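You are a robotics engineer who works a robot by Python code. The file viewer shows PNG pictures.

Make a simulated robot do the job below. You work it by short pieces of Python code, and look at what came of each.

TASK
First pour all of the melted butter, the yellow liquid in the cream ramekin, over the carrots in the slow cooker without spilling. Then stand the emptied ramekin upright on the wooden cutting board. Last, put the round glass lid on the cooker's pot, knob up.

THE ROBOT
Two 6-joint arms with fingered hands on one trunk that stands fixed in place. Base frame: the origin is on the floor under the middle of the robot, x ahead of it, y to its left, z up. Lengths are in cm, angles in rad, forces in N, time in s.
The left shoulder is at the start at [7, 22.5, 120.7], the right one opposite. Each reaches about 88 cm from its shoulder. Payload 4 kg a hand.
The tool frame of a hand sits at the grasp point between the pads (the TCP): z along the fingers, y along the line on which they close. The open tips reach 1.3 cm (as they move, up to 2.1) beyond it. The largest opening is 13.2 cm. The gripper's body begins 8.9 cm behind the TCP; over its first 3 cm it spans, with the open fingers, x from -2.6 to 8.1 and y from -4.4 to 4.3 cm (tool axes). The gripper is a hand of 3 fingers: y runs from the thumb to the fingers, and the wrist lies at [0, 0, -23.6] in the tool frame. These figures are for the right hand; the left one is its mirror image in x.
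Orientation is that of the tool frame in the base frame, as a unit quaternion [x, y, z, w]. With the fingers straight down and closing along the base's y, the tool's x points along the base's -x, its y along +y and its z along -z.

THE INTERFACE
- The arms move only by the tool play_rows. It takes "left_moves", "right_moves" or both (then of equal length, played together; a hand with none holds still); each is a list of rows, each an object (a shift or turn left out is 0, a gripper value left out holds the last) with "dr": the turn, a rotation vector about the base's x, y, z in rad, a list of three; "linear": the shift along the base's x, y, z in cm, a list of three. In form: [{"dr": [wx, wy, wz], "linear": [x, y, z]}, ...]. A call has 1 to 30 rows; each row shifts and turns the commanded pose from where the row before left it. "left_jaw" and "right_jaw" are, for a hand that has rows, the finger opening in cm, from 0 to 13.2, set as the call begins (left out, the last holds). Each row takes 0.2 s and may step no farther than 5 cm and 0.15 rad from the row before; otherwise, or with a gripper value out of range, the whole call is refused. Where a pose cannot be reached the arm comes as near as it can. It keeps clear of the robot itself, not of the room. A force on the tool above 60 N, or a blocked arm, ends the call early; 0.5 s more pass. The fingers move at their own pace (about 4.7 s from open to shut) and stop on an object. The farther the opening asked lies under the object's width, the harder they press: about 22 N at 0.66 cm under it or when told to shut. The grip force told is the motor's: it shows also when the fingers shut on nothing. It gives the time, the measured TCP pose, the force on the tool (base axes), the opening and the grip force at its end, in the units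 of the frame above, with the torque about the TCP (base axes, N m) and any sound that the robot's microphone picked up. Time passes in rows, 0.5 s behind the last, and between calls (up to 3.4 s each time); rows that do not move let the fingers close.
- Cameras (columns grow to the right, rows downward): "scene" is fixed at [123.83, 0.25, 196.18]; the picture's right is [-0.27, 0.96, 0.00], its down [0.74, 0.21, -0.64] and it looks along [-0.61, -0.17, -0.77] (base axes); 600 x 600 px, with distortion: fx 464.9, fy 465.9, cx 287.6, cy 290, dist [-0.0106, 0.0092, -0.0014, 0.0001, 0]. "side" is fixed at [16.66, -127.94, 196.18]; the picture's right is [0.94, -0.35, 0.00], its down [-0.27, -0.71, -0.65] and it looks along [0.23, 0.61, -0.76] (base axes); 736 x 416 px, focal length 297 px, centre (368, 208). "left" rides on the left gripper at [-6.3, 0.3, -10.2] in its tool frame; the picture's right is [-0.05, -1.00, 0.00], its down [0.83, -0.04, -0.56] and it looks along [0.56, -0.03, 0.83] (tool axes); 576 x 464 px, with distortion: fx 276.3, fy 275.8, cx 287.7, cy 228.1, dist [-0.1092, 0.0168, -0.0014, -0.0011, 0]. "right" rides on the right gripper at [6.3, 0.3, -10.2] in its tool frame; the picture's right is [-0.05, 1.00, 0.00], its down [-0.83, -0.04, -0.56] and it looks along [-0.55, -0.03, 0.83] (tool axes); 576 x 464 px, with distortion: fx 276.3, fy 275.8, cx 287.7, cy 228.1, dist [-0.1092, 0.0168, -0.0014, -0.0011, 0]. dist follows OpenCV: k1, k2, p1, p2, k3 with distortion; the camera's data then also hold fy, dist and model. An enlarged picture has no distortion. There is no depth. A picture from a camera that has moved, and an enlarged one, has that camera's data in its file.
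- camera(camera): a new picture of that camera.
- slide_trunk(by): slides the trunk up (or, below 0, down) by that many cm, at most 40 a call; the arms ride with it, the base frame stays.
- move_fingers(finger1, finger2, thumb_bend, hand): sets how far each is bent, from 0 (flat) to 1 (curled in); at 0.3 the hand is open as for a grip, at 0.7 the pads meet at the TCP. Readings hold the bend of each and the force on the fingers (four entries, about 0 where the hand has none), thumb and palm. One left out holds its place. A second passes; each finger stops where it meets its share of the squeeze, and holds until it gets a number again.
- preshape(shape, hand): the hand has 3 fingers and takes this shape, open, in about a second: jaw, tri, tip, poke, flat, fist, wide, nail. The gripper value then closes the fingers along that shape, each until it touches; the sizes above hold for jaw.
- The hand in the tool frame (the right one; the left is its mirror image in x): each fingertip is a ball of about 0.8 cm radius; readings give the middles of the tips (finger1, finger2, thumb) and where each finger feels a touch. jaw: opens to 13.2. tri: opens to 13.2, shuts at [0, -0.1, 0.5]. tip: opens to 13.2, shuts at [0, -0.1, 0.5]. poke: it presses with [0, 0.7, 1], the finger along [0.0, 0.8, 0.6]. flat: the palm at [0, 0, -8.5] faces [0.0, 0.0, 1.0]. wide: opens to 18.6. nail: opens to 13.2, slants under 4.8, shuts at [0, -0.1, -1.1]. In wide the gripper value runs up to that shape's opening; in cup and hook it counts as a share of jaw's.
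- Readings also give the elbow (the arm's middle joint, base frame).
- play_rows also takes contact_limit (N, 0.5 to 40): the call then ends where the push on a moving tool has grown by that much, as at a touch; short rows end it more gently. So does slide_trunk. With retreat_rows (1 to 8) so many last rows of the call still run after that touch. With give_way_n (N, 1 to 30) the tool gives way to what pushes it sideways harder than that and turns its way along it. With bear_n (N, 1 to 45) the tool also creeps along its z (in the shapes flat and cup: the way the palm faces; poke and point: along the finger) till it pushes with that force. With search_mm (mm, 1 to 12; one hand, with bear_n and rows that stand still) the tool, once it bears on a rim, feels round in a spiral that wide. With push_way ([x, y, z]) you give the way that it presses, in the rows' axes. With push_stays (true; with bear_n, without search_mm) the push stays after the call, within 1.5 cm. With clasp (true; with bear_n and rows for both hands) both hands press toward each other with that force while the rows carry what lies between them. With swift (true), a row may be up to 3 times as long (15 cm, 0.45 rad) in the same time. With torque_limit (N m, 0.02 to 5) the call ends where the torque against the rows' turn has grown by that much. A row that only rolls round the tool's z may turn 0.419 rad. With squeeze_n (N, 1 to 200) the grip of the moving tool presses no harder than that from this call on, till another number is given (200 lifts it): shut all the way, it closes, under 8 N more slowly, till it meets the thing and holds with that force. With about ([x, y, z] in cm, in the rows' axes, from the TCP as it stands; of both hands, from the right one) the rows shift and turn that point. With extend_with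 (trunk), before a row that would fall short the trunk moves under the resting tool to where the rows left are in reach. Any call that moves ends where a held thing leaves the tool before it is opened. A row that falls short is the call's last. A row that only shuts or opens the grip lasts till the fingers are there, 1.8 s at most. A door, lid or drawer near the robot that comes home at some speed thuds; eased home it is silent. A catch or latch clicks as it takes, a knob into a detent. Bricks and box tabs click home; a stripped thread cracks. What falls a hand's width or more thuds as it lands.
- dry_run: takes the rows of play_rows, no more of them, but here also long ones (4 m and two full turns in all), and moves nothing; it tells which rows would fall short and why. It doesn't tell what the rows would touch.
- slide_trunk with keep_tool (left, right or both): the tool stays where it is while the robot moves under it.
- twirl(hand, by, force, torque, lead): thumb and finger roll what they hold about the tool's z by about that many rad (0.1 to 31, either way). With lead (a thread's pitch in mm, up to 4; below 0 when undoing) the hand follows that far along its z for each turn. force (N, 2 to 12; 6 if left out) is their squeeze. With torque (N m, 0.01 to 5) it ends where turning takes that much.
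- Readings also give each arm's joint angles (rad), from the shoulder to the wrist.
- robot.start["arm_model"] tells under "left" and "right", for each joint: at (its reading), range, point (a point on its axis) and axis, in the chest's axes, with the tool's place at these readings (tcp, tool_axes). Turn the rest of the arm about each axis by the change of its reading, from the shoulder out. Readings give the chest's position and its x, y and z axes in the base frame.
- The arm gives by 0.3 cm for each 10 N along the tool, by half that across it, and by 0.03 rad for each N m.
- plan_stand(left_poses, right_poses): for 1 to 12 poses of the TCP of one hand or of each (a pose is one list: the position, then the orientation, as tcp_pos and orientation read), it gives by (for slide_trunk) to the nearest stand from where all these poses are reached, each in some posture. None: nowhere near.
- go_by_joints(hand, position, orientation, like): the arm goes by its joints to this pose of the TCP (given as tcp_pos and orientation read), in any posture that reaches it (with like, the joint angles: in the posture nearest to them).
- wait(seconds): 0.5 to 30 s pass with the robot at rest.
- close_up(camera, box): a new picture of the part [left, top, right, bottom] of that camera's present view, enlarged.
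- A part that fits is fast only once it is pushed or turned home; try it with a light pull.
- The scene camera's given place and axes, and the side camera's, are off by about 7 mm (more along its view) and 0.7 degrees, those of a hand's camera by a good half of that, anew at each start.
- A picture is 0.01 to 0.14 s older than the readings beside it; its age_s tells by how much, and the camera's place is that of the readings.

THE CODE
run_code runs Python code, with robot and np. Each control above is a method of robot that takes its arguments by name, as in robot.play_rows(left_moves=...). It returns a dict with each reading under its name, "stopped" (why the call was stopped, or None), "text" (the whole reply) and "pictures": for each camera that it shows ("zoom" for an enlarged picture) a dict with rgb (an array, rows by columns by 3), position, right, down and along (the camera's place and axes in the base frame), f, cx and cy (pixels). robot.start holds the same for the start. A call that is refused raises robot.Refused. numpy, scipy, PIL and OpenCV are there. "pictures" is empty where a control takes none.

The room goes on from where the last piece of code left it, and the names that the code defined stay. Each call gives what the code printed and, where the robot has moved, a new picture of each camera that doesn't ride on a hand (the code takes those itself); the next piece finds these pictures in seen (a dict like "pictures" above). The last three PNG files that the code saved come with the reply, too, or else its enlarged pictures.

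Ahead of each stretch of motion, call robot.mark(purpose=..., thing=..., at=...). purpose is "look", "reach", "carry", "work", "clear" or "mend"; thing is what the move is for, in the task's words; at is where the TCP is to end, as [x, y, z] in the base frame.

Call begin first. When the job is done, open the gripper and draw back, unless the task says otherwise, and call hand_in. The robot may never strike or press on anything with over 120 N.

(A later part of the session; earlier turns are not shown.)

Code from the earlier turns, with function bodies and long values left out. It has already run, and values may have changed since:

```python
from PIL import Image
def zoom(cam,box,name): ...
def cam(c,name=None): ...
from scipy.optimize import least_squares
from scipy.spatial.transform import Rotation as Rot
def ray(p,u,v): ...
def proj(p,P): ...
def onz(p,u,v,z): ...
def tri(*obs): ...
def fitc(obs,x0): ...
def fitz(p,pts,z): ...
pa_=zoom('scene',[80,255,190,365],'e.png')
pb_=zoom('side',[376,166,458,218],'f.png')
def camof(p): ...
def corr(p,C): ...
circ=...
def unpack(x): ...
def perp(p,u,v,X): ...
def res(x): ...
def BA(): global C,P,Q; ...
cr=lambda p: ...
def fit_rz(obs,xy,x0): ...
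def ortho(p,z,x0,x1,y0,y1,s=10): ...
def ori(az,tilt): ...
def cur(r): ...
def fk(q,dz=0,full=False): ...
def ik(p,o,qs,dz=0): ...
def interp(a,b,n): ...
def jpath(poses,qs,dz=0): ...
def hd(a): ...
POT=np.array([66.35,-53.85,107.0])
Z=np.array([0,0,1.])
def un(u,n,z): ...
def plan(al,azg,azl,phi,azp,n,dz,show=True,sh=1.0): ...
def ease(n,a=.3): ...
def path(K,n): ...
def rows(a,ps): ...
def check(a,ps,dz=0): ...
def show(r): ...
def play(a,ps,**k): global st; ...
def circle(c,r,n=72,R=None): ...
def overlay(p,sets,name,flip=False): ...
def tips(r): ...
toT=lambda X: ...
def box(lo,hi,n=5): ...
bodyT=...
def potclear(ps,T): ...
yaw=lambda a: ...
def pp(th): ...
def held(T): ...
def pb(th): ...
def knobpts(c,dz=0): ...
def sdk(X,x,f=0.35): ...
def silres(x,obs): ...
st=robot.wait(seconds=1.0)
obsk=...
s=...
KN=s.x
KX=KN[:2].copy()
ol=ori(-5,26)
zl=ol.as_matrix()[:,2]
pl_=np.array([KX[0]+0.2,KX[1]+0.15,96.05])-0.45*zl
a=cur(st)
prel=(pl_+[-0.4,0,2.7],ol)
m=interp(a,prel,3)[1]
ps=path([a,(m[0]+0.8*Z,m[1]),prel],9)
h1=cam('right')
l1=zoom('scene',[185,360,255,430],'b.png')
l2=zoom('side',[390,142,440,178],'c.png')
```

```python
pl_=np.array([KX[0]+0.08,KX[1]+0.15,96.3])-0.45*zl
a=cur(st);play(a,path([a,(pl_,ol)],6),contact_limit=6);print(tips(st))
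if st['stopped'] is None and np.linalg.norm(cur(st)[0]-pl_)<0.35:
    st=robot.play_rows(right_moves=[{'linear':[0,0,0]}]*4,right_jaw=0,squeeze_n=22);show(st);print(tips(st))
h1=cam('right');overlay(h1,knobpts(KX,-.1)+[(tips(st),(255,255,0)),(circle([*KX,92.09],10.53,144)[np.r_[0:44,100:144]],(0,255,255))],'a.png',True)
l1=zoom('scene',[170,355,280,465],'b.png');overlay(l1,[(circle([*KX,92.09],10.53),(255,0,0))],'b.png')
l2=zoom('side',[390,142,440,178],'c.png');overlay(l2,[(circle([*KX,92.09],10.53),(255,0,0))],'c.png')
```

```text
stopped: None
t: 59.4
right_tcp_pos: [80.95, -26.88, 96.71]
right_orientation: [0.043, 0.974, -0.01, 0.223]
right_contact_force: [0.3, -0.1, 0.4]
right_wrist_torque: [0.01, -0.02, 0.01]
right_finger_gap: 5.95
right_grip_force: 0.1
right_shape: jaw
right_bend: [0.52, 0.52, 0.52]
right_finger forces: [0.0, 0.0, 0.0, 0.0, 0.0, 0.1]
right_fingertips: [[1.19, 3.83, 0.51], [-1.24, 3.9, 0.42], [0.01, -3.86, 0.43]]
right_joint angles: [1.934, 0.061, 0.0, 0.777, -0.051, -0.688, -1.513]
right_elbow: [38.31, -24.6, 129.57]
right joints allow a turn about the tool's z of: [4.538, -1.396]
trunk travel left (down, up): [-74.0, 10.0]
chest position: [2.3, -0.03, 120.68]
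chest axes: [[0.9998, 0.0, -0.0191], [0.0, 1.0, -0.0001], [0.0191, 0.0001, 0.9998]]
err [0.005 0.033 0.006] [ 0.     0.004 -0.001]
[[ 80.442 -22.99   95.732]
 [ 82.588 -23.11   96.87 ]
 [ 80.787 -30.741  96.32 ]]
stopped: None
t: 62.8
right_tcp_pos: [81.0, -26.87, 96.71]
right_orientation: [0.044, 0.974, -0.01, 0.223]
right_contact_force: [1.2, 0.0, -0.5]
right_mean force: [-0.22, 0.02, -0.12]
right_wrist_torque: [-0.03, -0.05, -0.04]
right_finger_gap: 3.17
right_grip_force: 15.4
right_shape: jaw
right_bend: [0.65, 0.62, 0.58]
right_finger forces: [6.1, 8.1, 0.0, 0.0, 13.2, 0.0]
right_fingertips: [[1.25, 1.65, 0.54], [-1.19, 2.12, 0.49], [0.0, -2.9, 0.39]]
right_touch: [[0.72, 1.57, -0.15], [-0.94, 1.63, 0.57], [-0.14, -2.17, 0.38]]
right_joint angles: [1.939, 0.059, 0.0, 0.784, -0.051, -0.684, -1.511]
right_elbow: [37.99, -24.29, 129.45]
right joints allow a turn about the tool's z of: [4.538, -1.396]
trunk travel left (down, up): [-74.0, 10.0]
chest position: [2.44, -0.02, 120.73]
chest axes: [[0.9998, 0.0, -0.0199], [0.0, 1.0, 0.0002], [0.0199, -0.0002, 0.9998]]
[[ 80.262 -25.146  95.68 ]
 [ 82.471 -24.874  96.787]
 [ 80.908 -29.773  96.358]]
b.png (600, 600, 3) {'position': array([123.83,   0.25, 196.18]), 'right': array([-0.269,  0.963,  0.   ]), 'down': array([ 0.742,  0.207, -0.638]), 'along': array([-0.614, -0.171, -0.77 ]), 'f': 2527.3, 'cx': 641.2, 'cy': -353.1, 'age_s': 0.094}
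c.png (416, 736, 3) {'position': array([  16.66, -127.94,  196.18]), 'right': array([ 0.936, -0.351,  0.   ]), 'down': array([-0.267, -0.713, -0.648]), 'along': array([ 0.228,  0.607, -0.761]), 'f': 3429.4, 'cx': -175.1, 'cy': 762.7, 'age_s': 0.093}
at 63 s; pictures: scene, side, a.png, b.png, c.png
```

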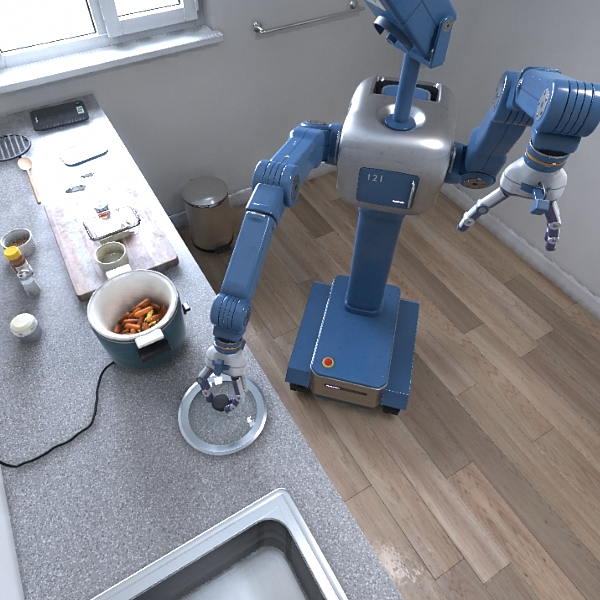

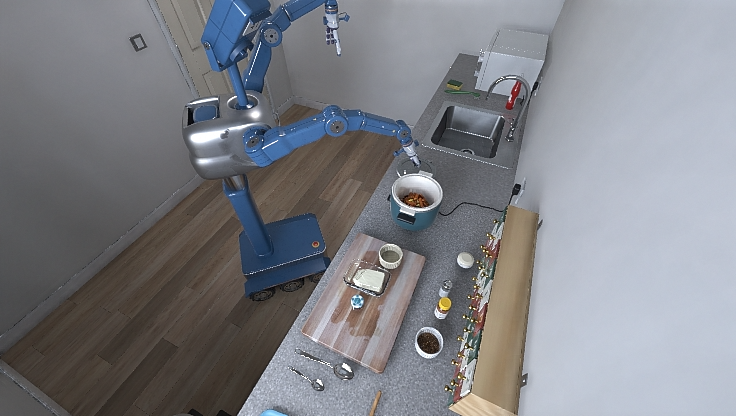

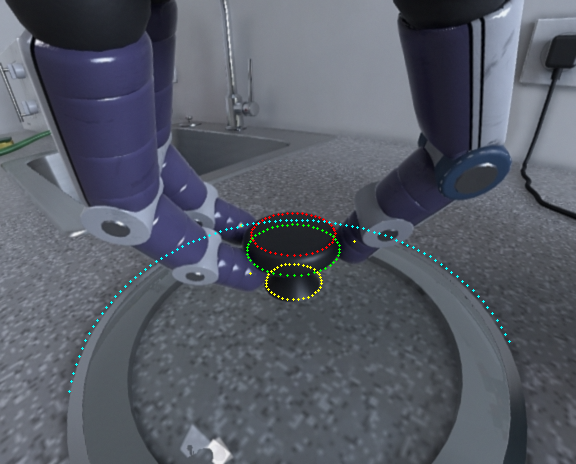

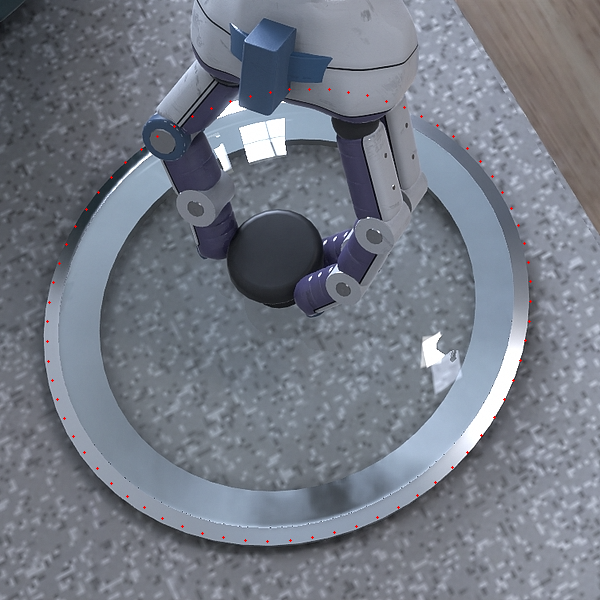

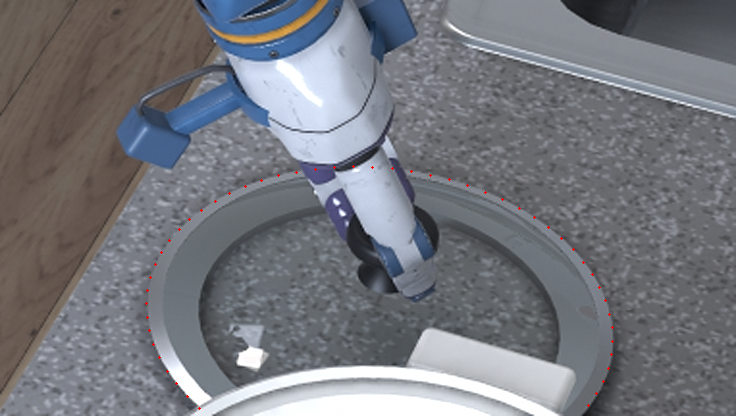

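```python
G=cur(st);LC=np.array([81.1,-27.1,92.09])
toT=lambda X:G[1].inv().apply(np.array(X)-G[0])
lidc_t=toT(LC);lidT=toT(circle(LC,10.53,72));lidB=toT(np.vstack([circle(LC-1.2*Z,9.5),circle(LC-.5*Z,10.6)]))
knT=[(toT(X),c) for X,c in knobpts(KX,-.1)]
of=yaw(-25)*G[1];pf=POT+0.4*Z-of.apply(lidc_t)
robot.mark(purpose='carry',thing='round glass lid',at=[float(x) for x in pf])
h0=h1
a=G;play(a,path([a,(a[0]+[-0.5,0,4],a[1])],7))
def lidviews(sb,db):
    global h1,l1,l2
    h1=cam('right');X=held(lidT);q=cr(h1);ok=((X-q['position'])@q['along'])/np.linalg.norm(X-q['position'],axis=1)>.55
    overlay(h1,[(held(T),c) for T,c in knT]+[(X[ok],(0,255,255))],'a.png',True)
    l1=robot.close_up(camera='scene',box=sb)['pictures']['zoom'];overlay(l1,[(X,(255,0,0))],'b.png')
    l2=robot.close_up(camera='side',box=db)['pictures']['zoom'];overlay(l2,[(X,(255,0,0))],'c.png')
lidviews([165,343,280,458],[386,136,446,178])
```

```text
stopped: None
t: 64.5
right_tcp_pos: [80.13, -26.94, 100.8]
right_orientation: [0.041, 0.974, -0.013, 0.223]
right_contact_force: [0.4, 0.1, -3.8]
right_wrist_torque: [0.05, 0.01, 0.0]
right_finger_gap: 3.0
right_grip_force: 22.1
right_shape: jaw
right_bend: [0.66, 0.62, 0.58]
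right_finger forces: [7.3, 11.0, 0.0, 0.1, 18.3, 0.0]
right_fingertips: [[1.16, 1.49, 0.54], [-1.19, 2.12, 0.49], [-0.04, -2.78, 0.4]]
right_touch: [[0.81, 1.5, -0.12], [-0.84, 1.74, 0.61], [-0.05, -2.17, 0.22]]
right_joint angles: [2.04, 0.061, 0.0, 0.855, -0.068, -0.716, -1.504]
right_elbow: [37.19, -24.42, 132.61]
right joints allow a turn about the tool's z of: [4.538, -1.396]
trunk travel left (down, up): [-74.0, 10.0]
chest position: [2.43, -0.02, 120.73]
chest axes: [[0.9998, 0.0, -0.0198], [0.0, 1.0, 0.0001], [0.0198, -0.0001, 0.9998]]
err [-0.37 -0.07  0.09] [-0.007  0.     0.005]
at 65 s; pictures: scene, side, a.png, b.png, c.png
```

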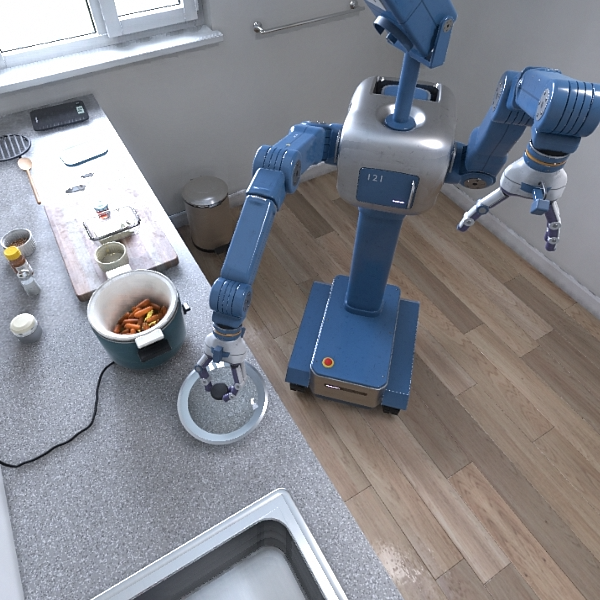

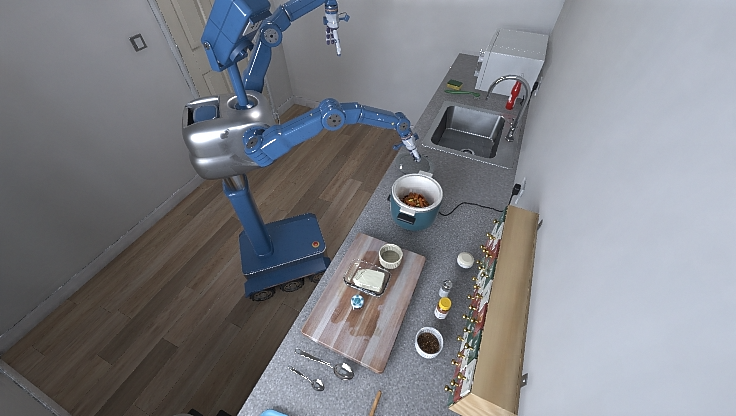

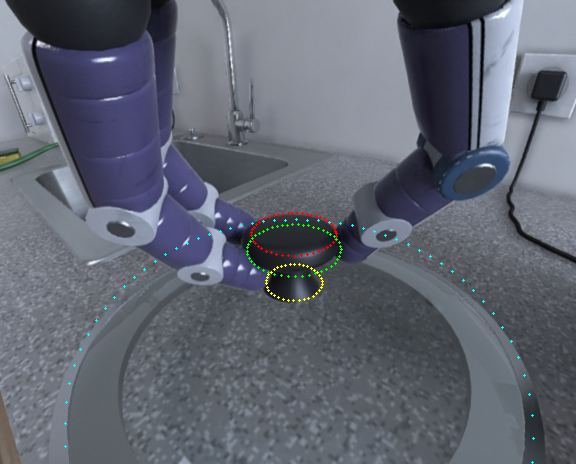

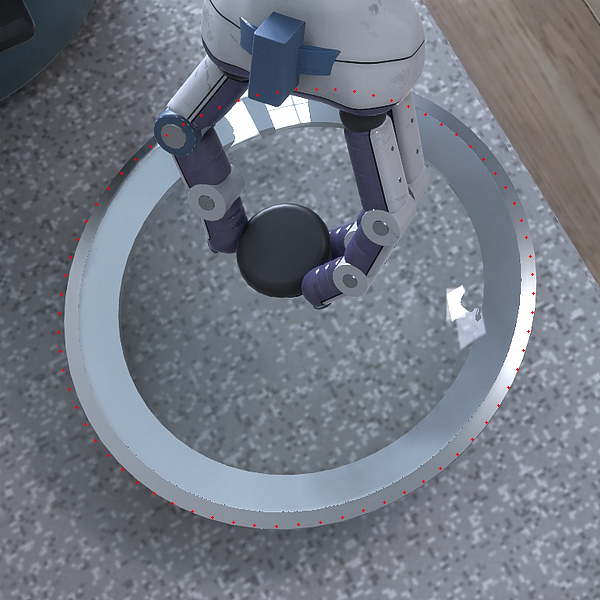

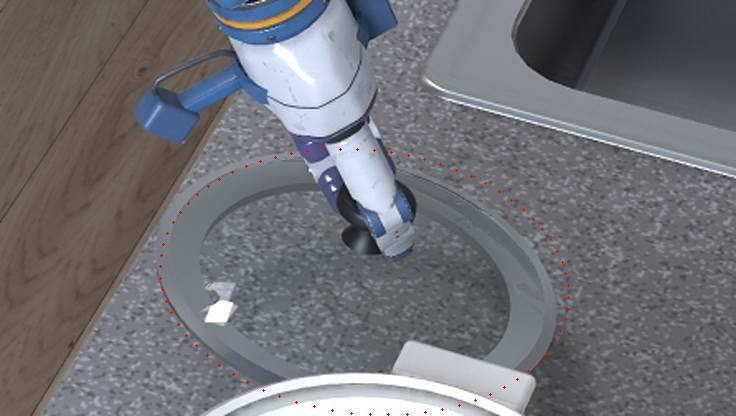

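```python
def fitlid(obs,c0,r=10.55):
    def f(x):
        n=Rot.from_rotvec([x[3],x[4],0]).apply(Z);out=[]
        for p,l in obs:
            q=cr(p)
            for u,v in l:
                o,d=ray(q,u,v);X=o+d*((x[:3]-o)@n)/(d@n);e=X-x[:3];rr=np.linalg.norm(e)
                t=np.cross(n,e/rr);m=np.cross(t,d);m/=np.linalg.norm(m)
                out.append((rr-r)*abs(m@e/rr))
        return out
    s=least_squares(f,[*c0,0,0]);print('lid',s.x[:3],np.degrees(s.x[3:]),np.round(s.fun,2));return s.x[:3],Rot.from_rotvec([s.x[3],s.x[4],0])
fl_=lambda l:[(575-u,463-v) for u,v in l]
c1,R1=fitlid([(l1,[(64,325),(80,238),(115,180),(150,142),(450,117),(505,177),(537,285),(510,400),(430,488),(345,522),(280,529),(190,513),(110,455),(75,390)]),
 (l2,[(157,250),(180,197),(235,164),(285,155),(440,177),(500,213),(545,270),(556,315),(535,367),(200,340),(170,300)]),
 (h1,fl_([(54,440),(65,365),(100,303),(150,258),(440,263),(490,310),(528,375),(545,440)]))],held(lidc_t))
print(held(lidc_t))
def setlid(c,R):
    global G,lidc_t,lidT,lidB,knT,lidn_t
    G=cur(st);lidc_t=toT(c);lidT=toT(circle(c,10.55,72,R));lidn_t=G[1].inv().apply(R.apply(Z))
    n=R.apply(Z);lidB=toT(np.vstack([circle(c-1.2*n,9.5,72,R),circle(c-.5*n,10.6,72,R)]))
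    knT=[(toT(circle(c+h*n,r,40,R)),col) for h,r,col in ((4.96,1.75,(255,0,0)),(4.21,2.0,(0,255,0)),(2.31,1.3,(255,255,0)))]
setlid(c1,R1);lidviews([165,343,280,458],[386,136,446,178])
a=cur(st)
of=yaw(-25)*R1.inv()*G[1];pf=POT+0.4*Z-of.apply(lidc_t)
K=[a,(np.array([79.3,-27.0,110.5]),R1.inv()*G[1]),(np.array([77.8,-30.5,116.5]),yaw(-3)*R1.inv()*G[1]),(np.array([70.5,-46,117.]),yaw(-18)*R1.inv()*G[1]),(pf+3.2*Z,of)]
ps=path(K,24);J=check(a,ps);print(J[::3].round(2));print(potclear(ps,np.vstack([lidB,bodyT])))
```

```text
lid [ 80.063 -27.03   96.233] [0.048 4.961] [ 0.03  0.07 -0.    0.02 -0.07 -0.14 -0.04  0.17  0.22  0.03 -0.03  0.04  0.07  0.02 -0.   -0.02 -0.08 -0.21 -0.17 -0.25 -0.37 -0.21  0.08  0.11  0.01 -0.12
  0.02  0.29  0.66  0.32 -0.01 -0.06  0.07]
[ 80.23  -27.203  96.182]
max step 2.9 0.042 ikerr 0.0 margin [0.34 0.46 0.81 2.07 1.19 1.49] dq [0.05 0.05 0.04 0.07 0.05 0.04]
every row is in reach
right fingertips at the last pose, as now bent (base frame): [[66.3, -51.9, 114.1], [68.5, -52.4, 115.2], [65.1, -56.1, 114.7]]
[[ 2.04  0.06  0.    0.86 -0.07 -0.72 -1.5 ]
 [ 2.08  0.06  0.    0.88 -0.07 -0.7  -1.51]
 [ 2.21  0.07  0.    0.99 -0.08 -0.68 -1.5 ]
 [ 2.33  0.09  0.    0.97 -0.11 -0.8  -1.49]
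 [ 2.41  0.18  0.    1.05 -0.21 -0.8  -1.43]
 [ 2.5   0.32  0.    1.16 -0.39 -0.78 -1.31]
 [ 2.57  0.46  0.    1.22 -0.59 -0.79 -1.2 ]
 [ 2.62  0.57  0.    1.27 -0.75 -0.79 -1.11]
 [ 2.63  0.61  0.    1.28 -0.79 -0.79 -1.09]]
[5.1 5.1 5.1 5.1 5.1 5.  4.9 4.4 4.2 4.4 3.9 4.  4.1 4.2 4.2 4.2 4.2 4.1 3.7 3.2 2.8 2.6 2.4 2.4]
at 65 s; pictures: scene, side, a.png, b.png, c.png
```

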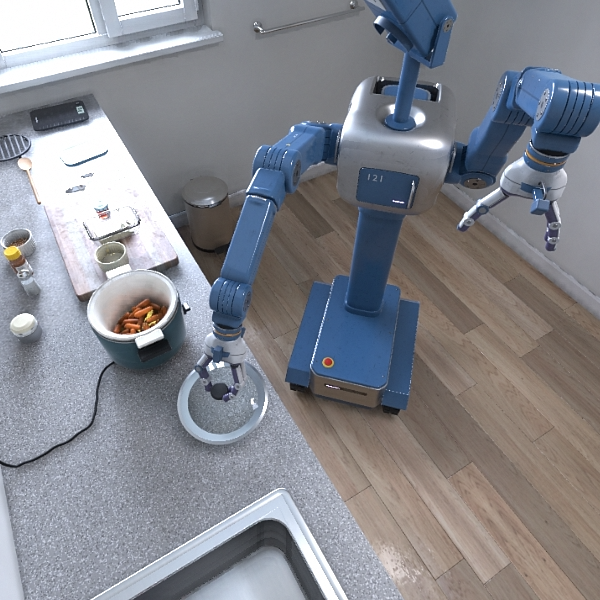

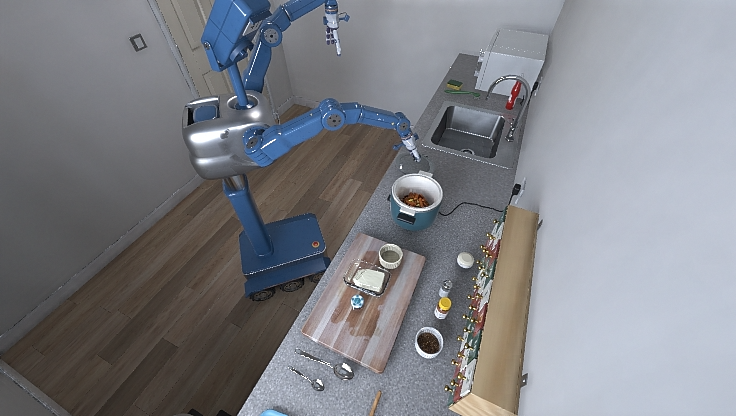

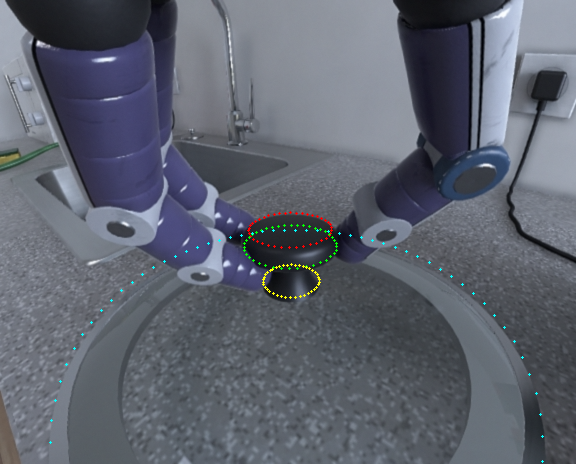

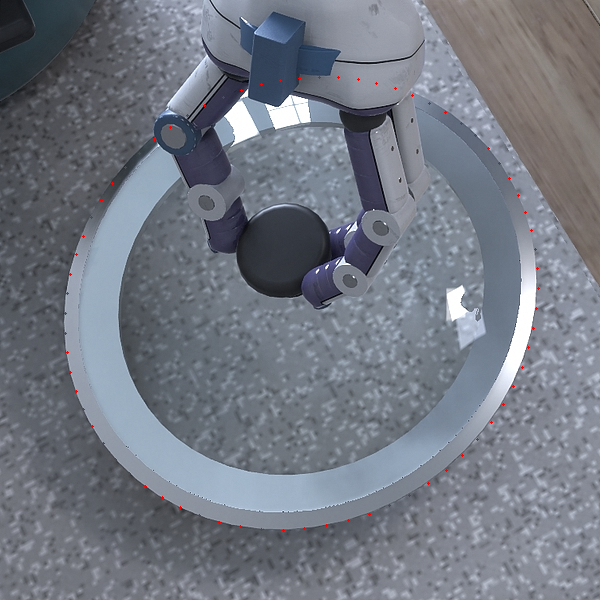

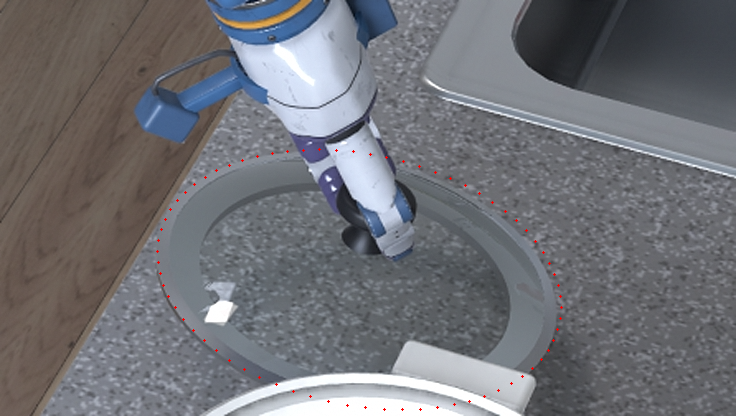

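```python
h0=h1
play(a,ps)
lidviews([70,240,195,365],[376,152,462,218])
```

```text
stopped: None
t: 69.9
right_tcp_pos: [66.17, -53.43, 115.12]
right_orientation: [0.249, 0.931, -0.066, 0.257]
right_contact_force: [1.5, -0.6, -4.2]
right_wrist_torque: [-0.02, -0.02, -0.01]
right_finger_gap: 2.99
right_grip_force: 22.3
right_shape: jaw
right_bend: [0.66, 0.62, 0.58]
right_finger forces: [7.1, 11.9, 0.1, 0.0, 18.4, 0.0]
right_fingertips: [[1.16, 1.49, 0.54], [-1.19, 2.12, 0.49], [0.04, -2.69, 0.43]]
right_touch: [[0.87, 1.56, -0.06], [-0.93, 1.76, 0.62], [-0.07, -2.25, 0.33]]
right_joint angles: [2.637, 0.607, 0.0, 1.293, -0.792, -0.785, -1.08]
right_elbow: [22.5, -40.93, 142.6]
right joints allow a turn about the tool's z of: [4.014, -1.745]
trunk travel left (down, up): [-74.0, 10.0]
chest position: [2.41, -0.05, 120.73]
chest axes: [[0.9998, 0.0, -0.0197], [0.0, 1.0, 0.0004], [0.0197, -0.0004, 0.9998]]
err [ 0.078  0.196 -0.036] [ 0.005 -0.003  0.001]
at 70 s; pictures: scene, side, a.png, b.png, c.png
```

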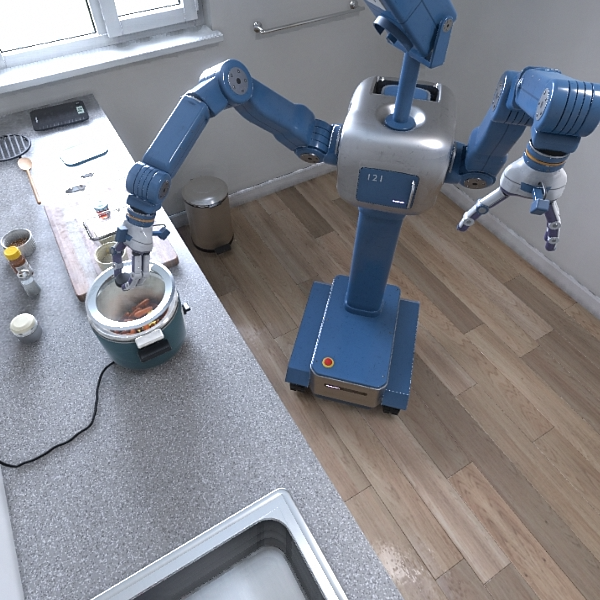

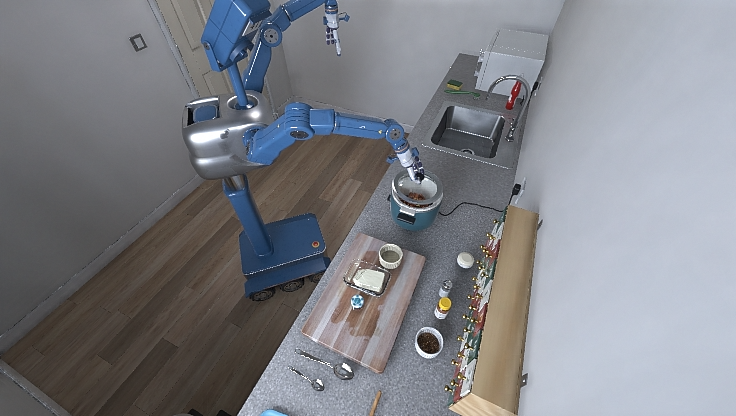

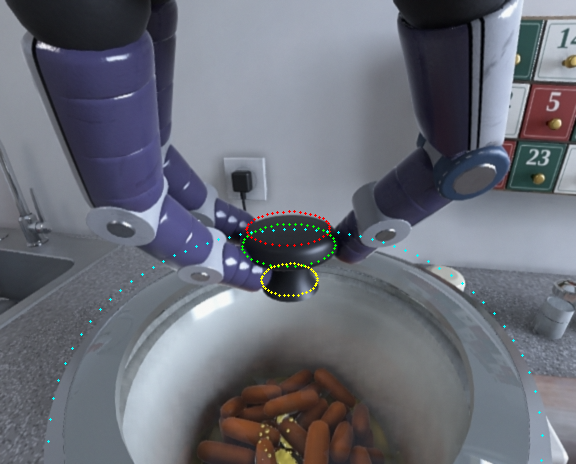

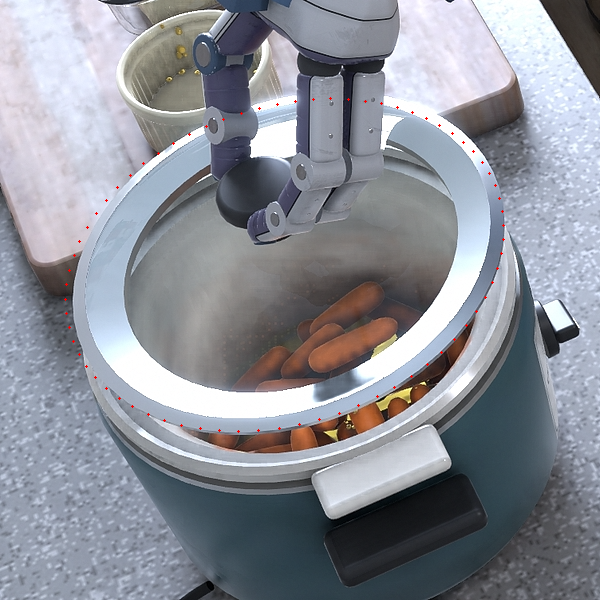

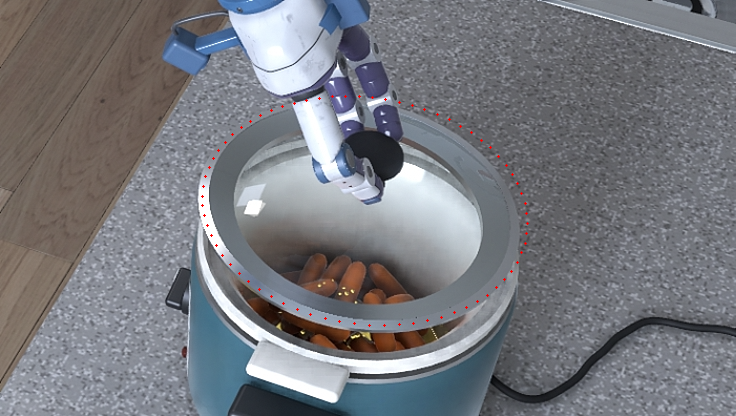

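```python
l1=zoom('scene',[80,250,184,354],'b.png');l2=zoom('side',[382,162,452,210],'c.png')
Image.fromarray(l1['rgb']).resize((1200,1200),Image.BICUBIC).save('b.png');Image.fromarray(l2['rgb']).resize((1472,832),Image.BICUBIC).save('c.png')
```

```text
b.png (600, 600, 3) {'position': array([123.83,   0.25, 196.18]), 'right': array([-0.269,  0.963,  0.   ]), 'down': array([ 0.742,  0.207, -0.638]), 'along': array([-0.614, -0.171, -0.77 ]), 'f': 2669.5, 'cx': 1195.1, 'cy': 230.2, 'age_s': 0.041}
c.png (416, 736, 3) {'position': array([  16.66, -127.94,  196.18]), 'right': array([ 0.936, -0.351,  0.   ]), 'down': array([-0.267, -0.713, -0.648]), 'along': array([ 0.228,  0.607, -0.761]), 'f': 2572.1, 'cx': -56.7, 'cy': 398.7, 'age_s': 0.04}
at 70 s; pictures: b.png, c.png
```

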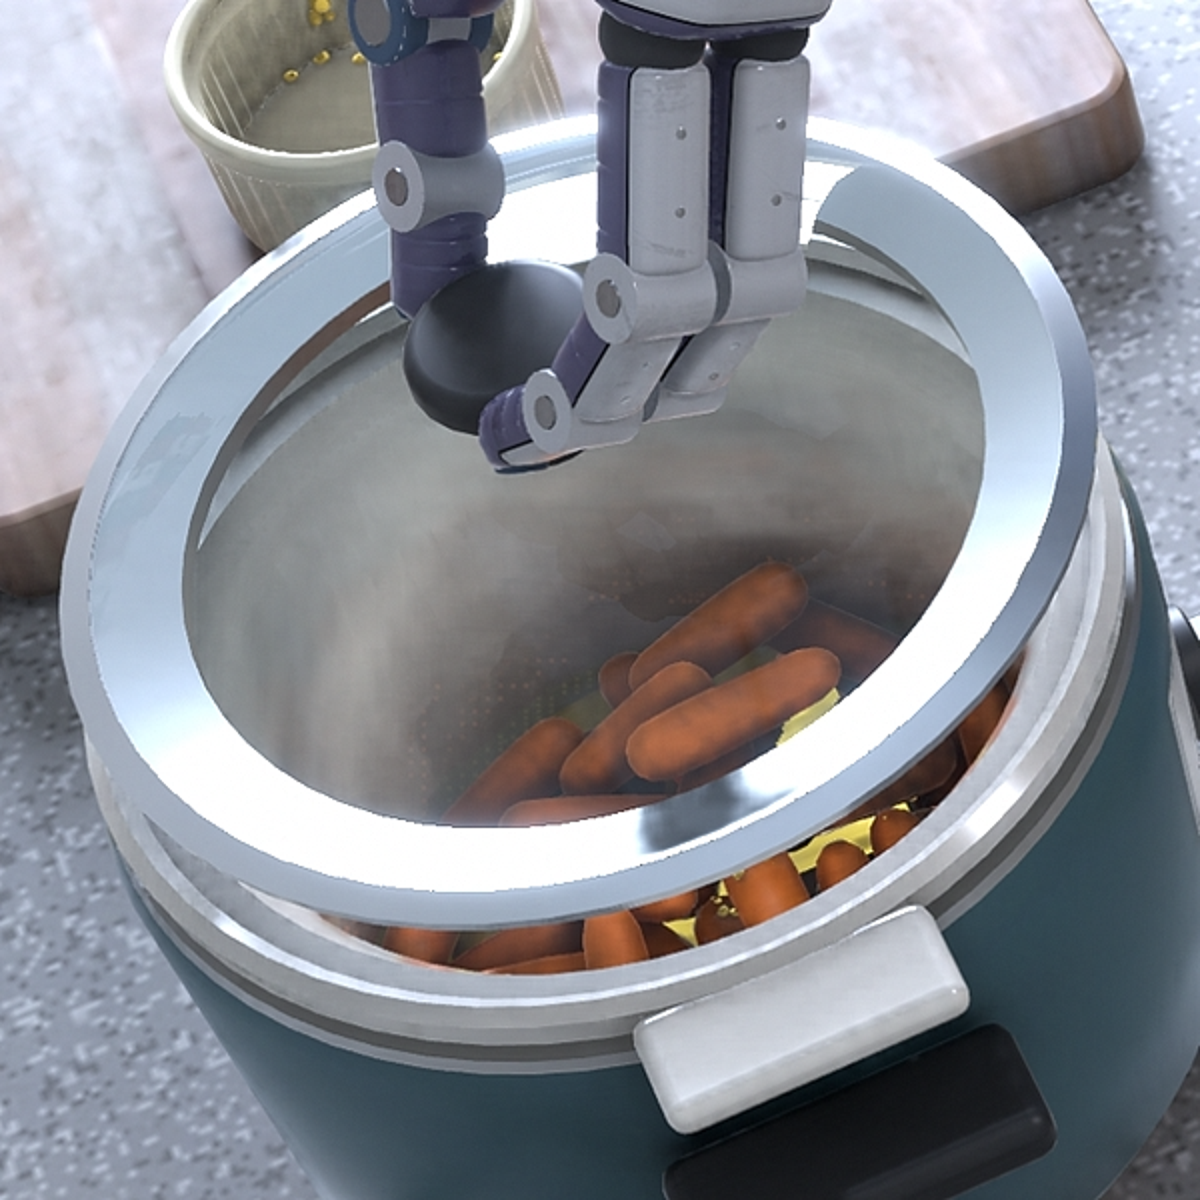

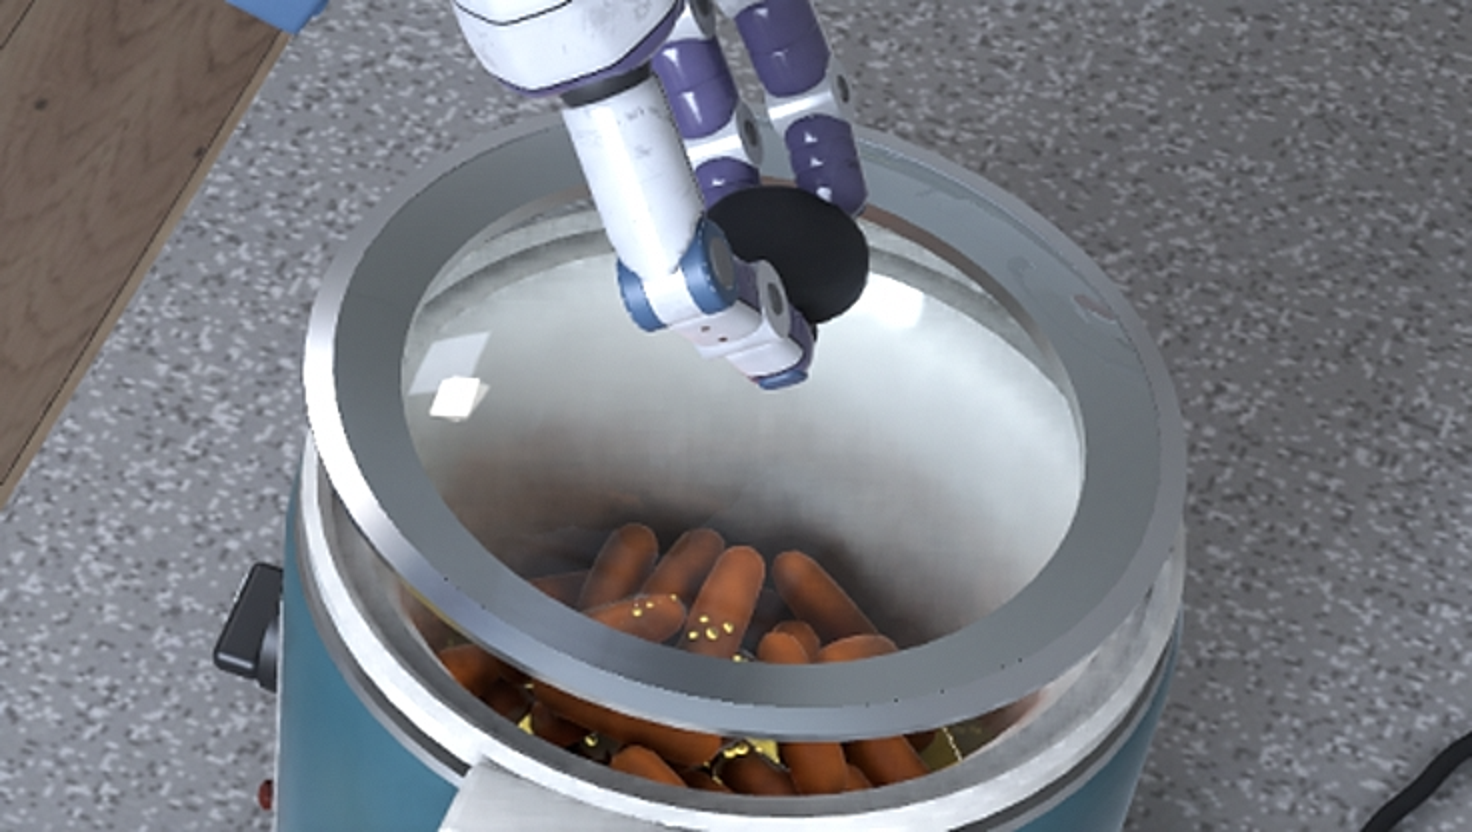

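```python
hf=lambda l:[(u/2-.25,v/2-.25) for u,v in l]
c2,R2=fitlid([(l1,hf([(60,600),(80,490),(140,380),(250,265),(350,197),(550,122),(860,126),(950,167),(1050,262),(1098,420),(1075,560),(1000,685),(850,812),(700,885),(560,920),(440,929),(300,900),(170,835),(90,735)])),
  (l2,hf([(304,370),(330,265),(400,190),(480,147),(550,124),(900,141),(1000,187),(1100,268),(1165,370),(1187,470),(1165,565),(1090,660),(980,717),(820,740),(680,725),(520,670),(400,580),(330,480)]))],held(lidc_t),10.53)
print(held(lidc_t))
s=least_squares(lambda x:silres([x[0],x[1],x[2]-1.03,x[2],2.04],[(l1,hf([(403,360),(430,298),(520,259),(570,269),(430,415),(470,433)]),1),(l2,hf([(775,185),(720,202),(840,212),(869,265),(850,308)]),1)]),[66.4,-53.8,115.5],diff_step=1e-5);print('knob',s.x,np.round(s.fun,2),c2+4.96*R2.apply(Z))
# pot: outer edge of flat top
print(fitc([(cr(pa_),circ['pot'][0][0][1]),(cr(pb_),circ['pot'][0][1][1])],[66,-54,107,10.3]))
po1=[(39,310),(52,245),(110,167),(200,109),(320,79),(420,91),(492,138),(528,205),(515,305),(460,375),(290,444),(230,450),(150,436),(90,402),(55,360)]
po2=[(168,190),(185,132),(245,83),(340,61),(440,75),(520,117),(563,170),(575,220),(560,275),(500,323),(400,345),(225,297),(183,245)]
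print(fitc([(cr(pa_),po1),(cr(pb_),po2)],[66,-54,107,10.5]))
```

```text
lid [ 66.071 -53.708 110.227] [1.085 2.319] [ 0.03  0.06  0.04  0.04  0.06  0.05  0.13  0.11  0.06  0.02  0.12  0.14  0.07  0.05  0.04  0.08 -0.02  0.03  0.01 -0.01  0.07  0.01 -0.06 -0.05  0.14  0.16
  0.09 -0.02 -0.03 -0.02  0.1   0.12  0.08  0.06  0.1   0.03 -0.03]
[ 66.443 -53.633 110.564]
knob [ 66.248 -53.832 115.54 ] [ 0.01  0.01  0.02 -0.03  0.03  0.02  0.07 -0.   -0.07 -0.01 -0.  ] [ 66.271 -53.802 115.182]
(array([ 66.34, -53.86, 107.  ,  10.25]), array([ 0.25,  0.14, -0.04, -0.07, -0.06, -0.01, -0.19,  0.06,  0.2 ,  0.3 , -0.1 , -0.22, -0.21, -0.01,  0.16, -0.01,  0.03, -0.01, -0.01, -0.1 , -0.07,
        0.07,  0.08, -0.07, -0.29,  0.13,  0.06]))
(array([ 66.35, -53.78, 107.1 ,  10.58]), array([ 0.2 ,  0.17,  0.03, -0.08, -0.07, -0.04, -0.14, -0.02,  0.26,  0.31, -0.25, -0.17, -0.15, -0.09,  0.03,  0.01,  0.02, -0.08, -0.12, -0.06,  0.07,
        0.08,  0.08,  0.12, -0.11, -0.26,  0.19,  0.03]))
at 70 s; pictures: none, as the robot has not moved
```

```python
setlid(c2,R2)
PC=np.array([66.35,-53.82,107.05])
of=R2.inv()*G[1];pf=PC+0.15*Z-of.apply(lidc_t)
robot.mark(purpose='carry',thing='round glass lid onto the pot',at=[float(x) for x in pf])
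a=cur(st)
ps=interp(a,(pf+1.3*Z,of),5)+interp((pf+1.3*Z,of),(pf-0.7*Z,of),11)
play(a,ps,contact_limit=4.5);print(held(lidc_t))
lidviews([80,255,190,365],[376,160,458,218])
```

```text
stopped: stopped in row 16 (right hand): the force on the tool changed by as much as was asked; the commanded pose now lies on the row's line, as far along as the tool got
t: 73.5
right_tcp_pos: [66.31, -53.62, 111.96]
right_orientation: [0.249, 0.926, -0.07, 0.277]
right_contact_force: [-0.1, 0.3, -3.5]
right_wrist_torque: [0.02, -0.01, 0.02]
right_finger_gap: 3.01
right_grip_force: 21.7
right_shape: jaw
right_bend: [0.66, 0.62, 0.58]
right_finger forces: [6.8, 14.1, 0.0, 0.0, 18.5, 0.0]
right_fingertips: [[1.15, 1.46, 0.44], [-1.19, 2.12, 0.49], [0.0, -2.73, 0.26]]
right_touch: [[0.77, 1.43, -0.07], [-0.9, 1.66, 0.59], [-0.16, -2.21, 0.23]]
right_joint angles: [2.628, 0.646, 0.0, 1.384, -0.934, -0.674, -0.955]
right_elbow: [22.22, -42.1, 141.7]
right joints allow a turn about the tool's z of: [4.014, -1.92]
trunk travel left (down, up): [-74.0, 10.0]
chest position: [2.39, -0.04, 120.72]
chest axes: [[0.9998, 0.0, -0.0195], [0.0, 1.0, 0.0004], [0.0195, -0.0004, 0.9998]]
stopped in row 16 (right hand): the force on the tool changed by as much as was asked; the commanded pose now lies on the row's line, as far along as the tool got
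err [ 0.059 -0.17   0.573] [ 0.001  0.003 -0.002]
[ 66.395 -53.986 107.072]
at 75 s; pictures: scene, side, a.png, b.png, c.png
```

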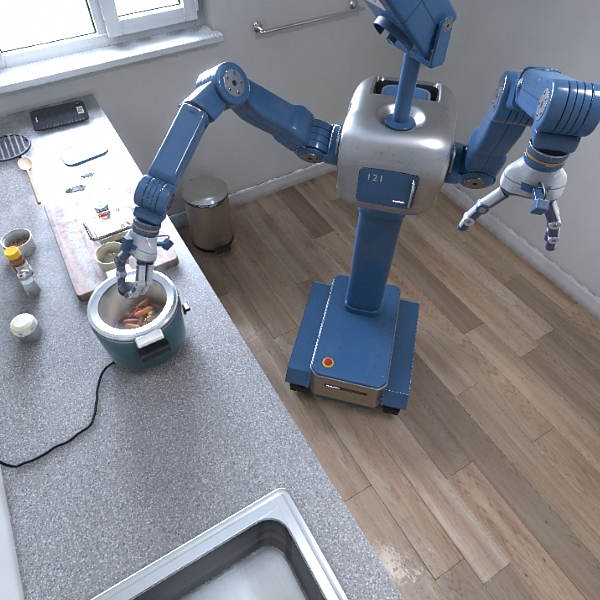

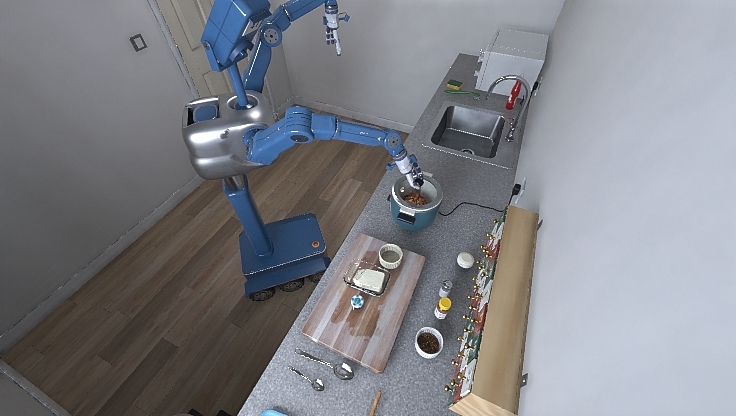

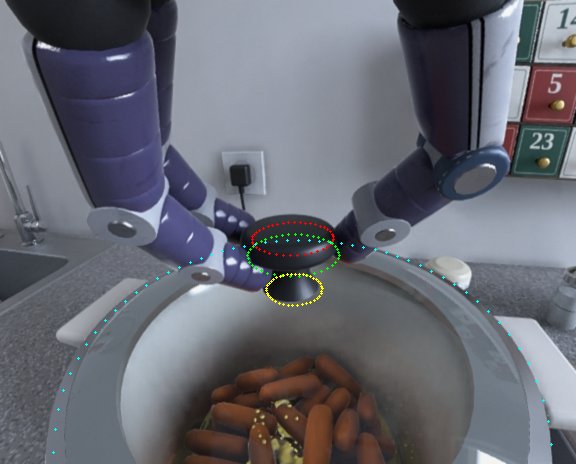

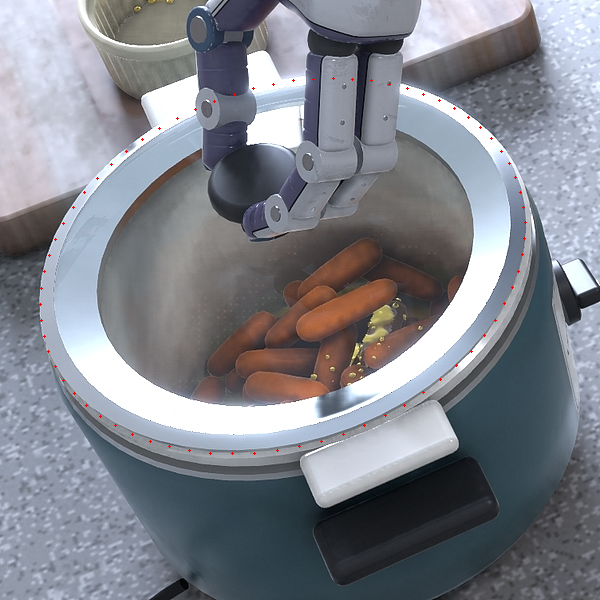

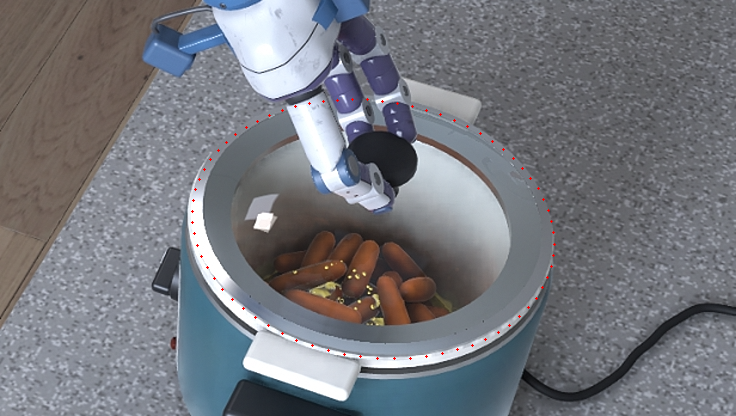

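```python
a=cur(st);endp=(a[0]+[-9,8,13],a[1])
robot.mark(purpose='clear',thing='round glass lid',at=[float(x) for x in endp[0]])
st=robot.play_rows(right_moves=[{'linear':[0,0,0]}],right_jaw=7.0);show(st)
h1=cam('right');Image.fromarray(h1['rgb'][::-1,::-1]).save('a.png')
l1=zoom('scene',[80,255,190,365],'b.png');l2=zoom('side',[382,166,452,214],'c.png')
Image.fromarray(l1['rgb']).resize((1200,1200),Image.BICUBIC).save('b.png');Image.fromarray(l2['rgb']).resize((1472,832),Image.BICUBIC).save('c.png')
```

```text
stopped: None
t: 77.3
right_tcp_pos: [66.39, -53.65, 111.87]
right_orientation: [0.249, 0.925, -0.07, 0.277]
right_contact_force: [-1.4, 0.0, -0.8]
right_mean force: [-0.11, 0.31, -0.61]
right_wrist_torque: [-0.01, -0.01, -0.02]
right_finger_gap: 7.01
right_grip_force: 0.2
right_shape: jaw
right_bend: [0.49, 0.49, 0.49]
right_finger forces: [0.1, 0.0, 0.1, 0.0, 0.0, 0.0]
right_fingertips: [[1.24, 4.32, 0.57], [-1.19, 4.32, 0.46], [-0.07, -4.4, 0.42]]
right_joint angles: [2.621, 0.644, 0.0, 1.375, -0.925, -0.674, -0.962]
right_elbow: [22.46, -41.86, 141.66]
right joints allow a turn about the tool's z of: [4.014, -1.92]
trunk travel left (down, up): [-74.0, 10.0]
chest position: [2.18, -0.05, 120.66]
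chest axes: [[0.9998, 0.0, -0.0191], [0.0, 1.0, 0.0], [0.0191, 0.0, 0.9998]]
b.png (600, 600, 3) {'position': array([123.83,   0.25, 196.18]), 'right': array([-0.269,  0.963,  0.   ]), 'down': array([ 0.742,  0.207, -0.638]), 'along': array([-0.614, -0.171, -0.77 ]), 'f': 2523.5, 'cx': 1129.7, 'cy': 190.7, 'age_s': 0.082}
c.png (416, 736, 3) {'position': array([  16.66, -127.94,  196.18]), 'right': array([ 0.936, -0.351,  0.   ]), 'down': array([-0.267, -0.713, -0.648]), 'along': array([ 0.228,  0.607, -0.761]), 'f': 2572.1, 'cx': -56.7, 'cy': 364.0, 'age_s': 0.081}
at 77 s; pictures: scene, side, a.png, b.png, c.png
```

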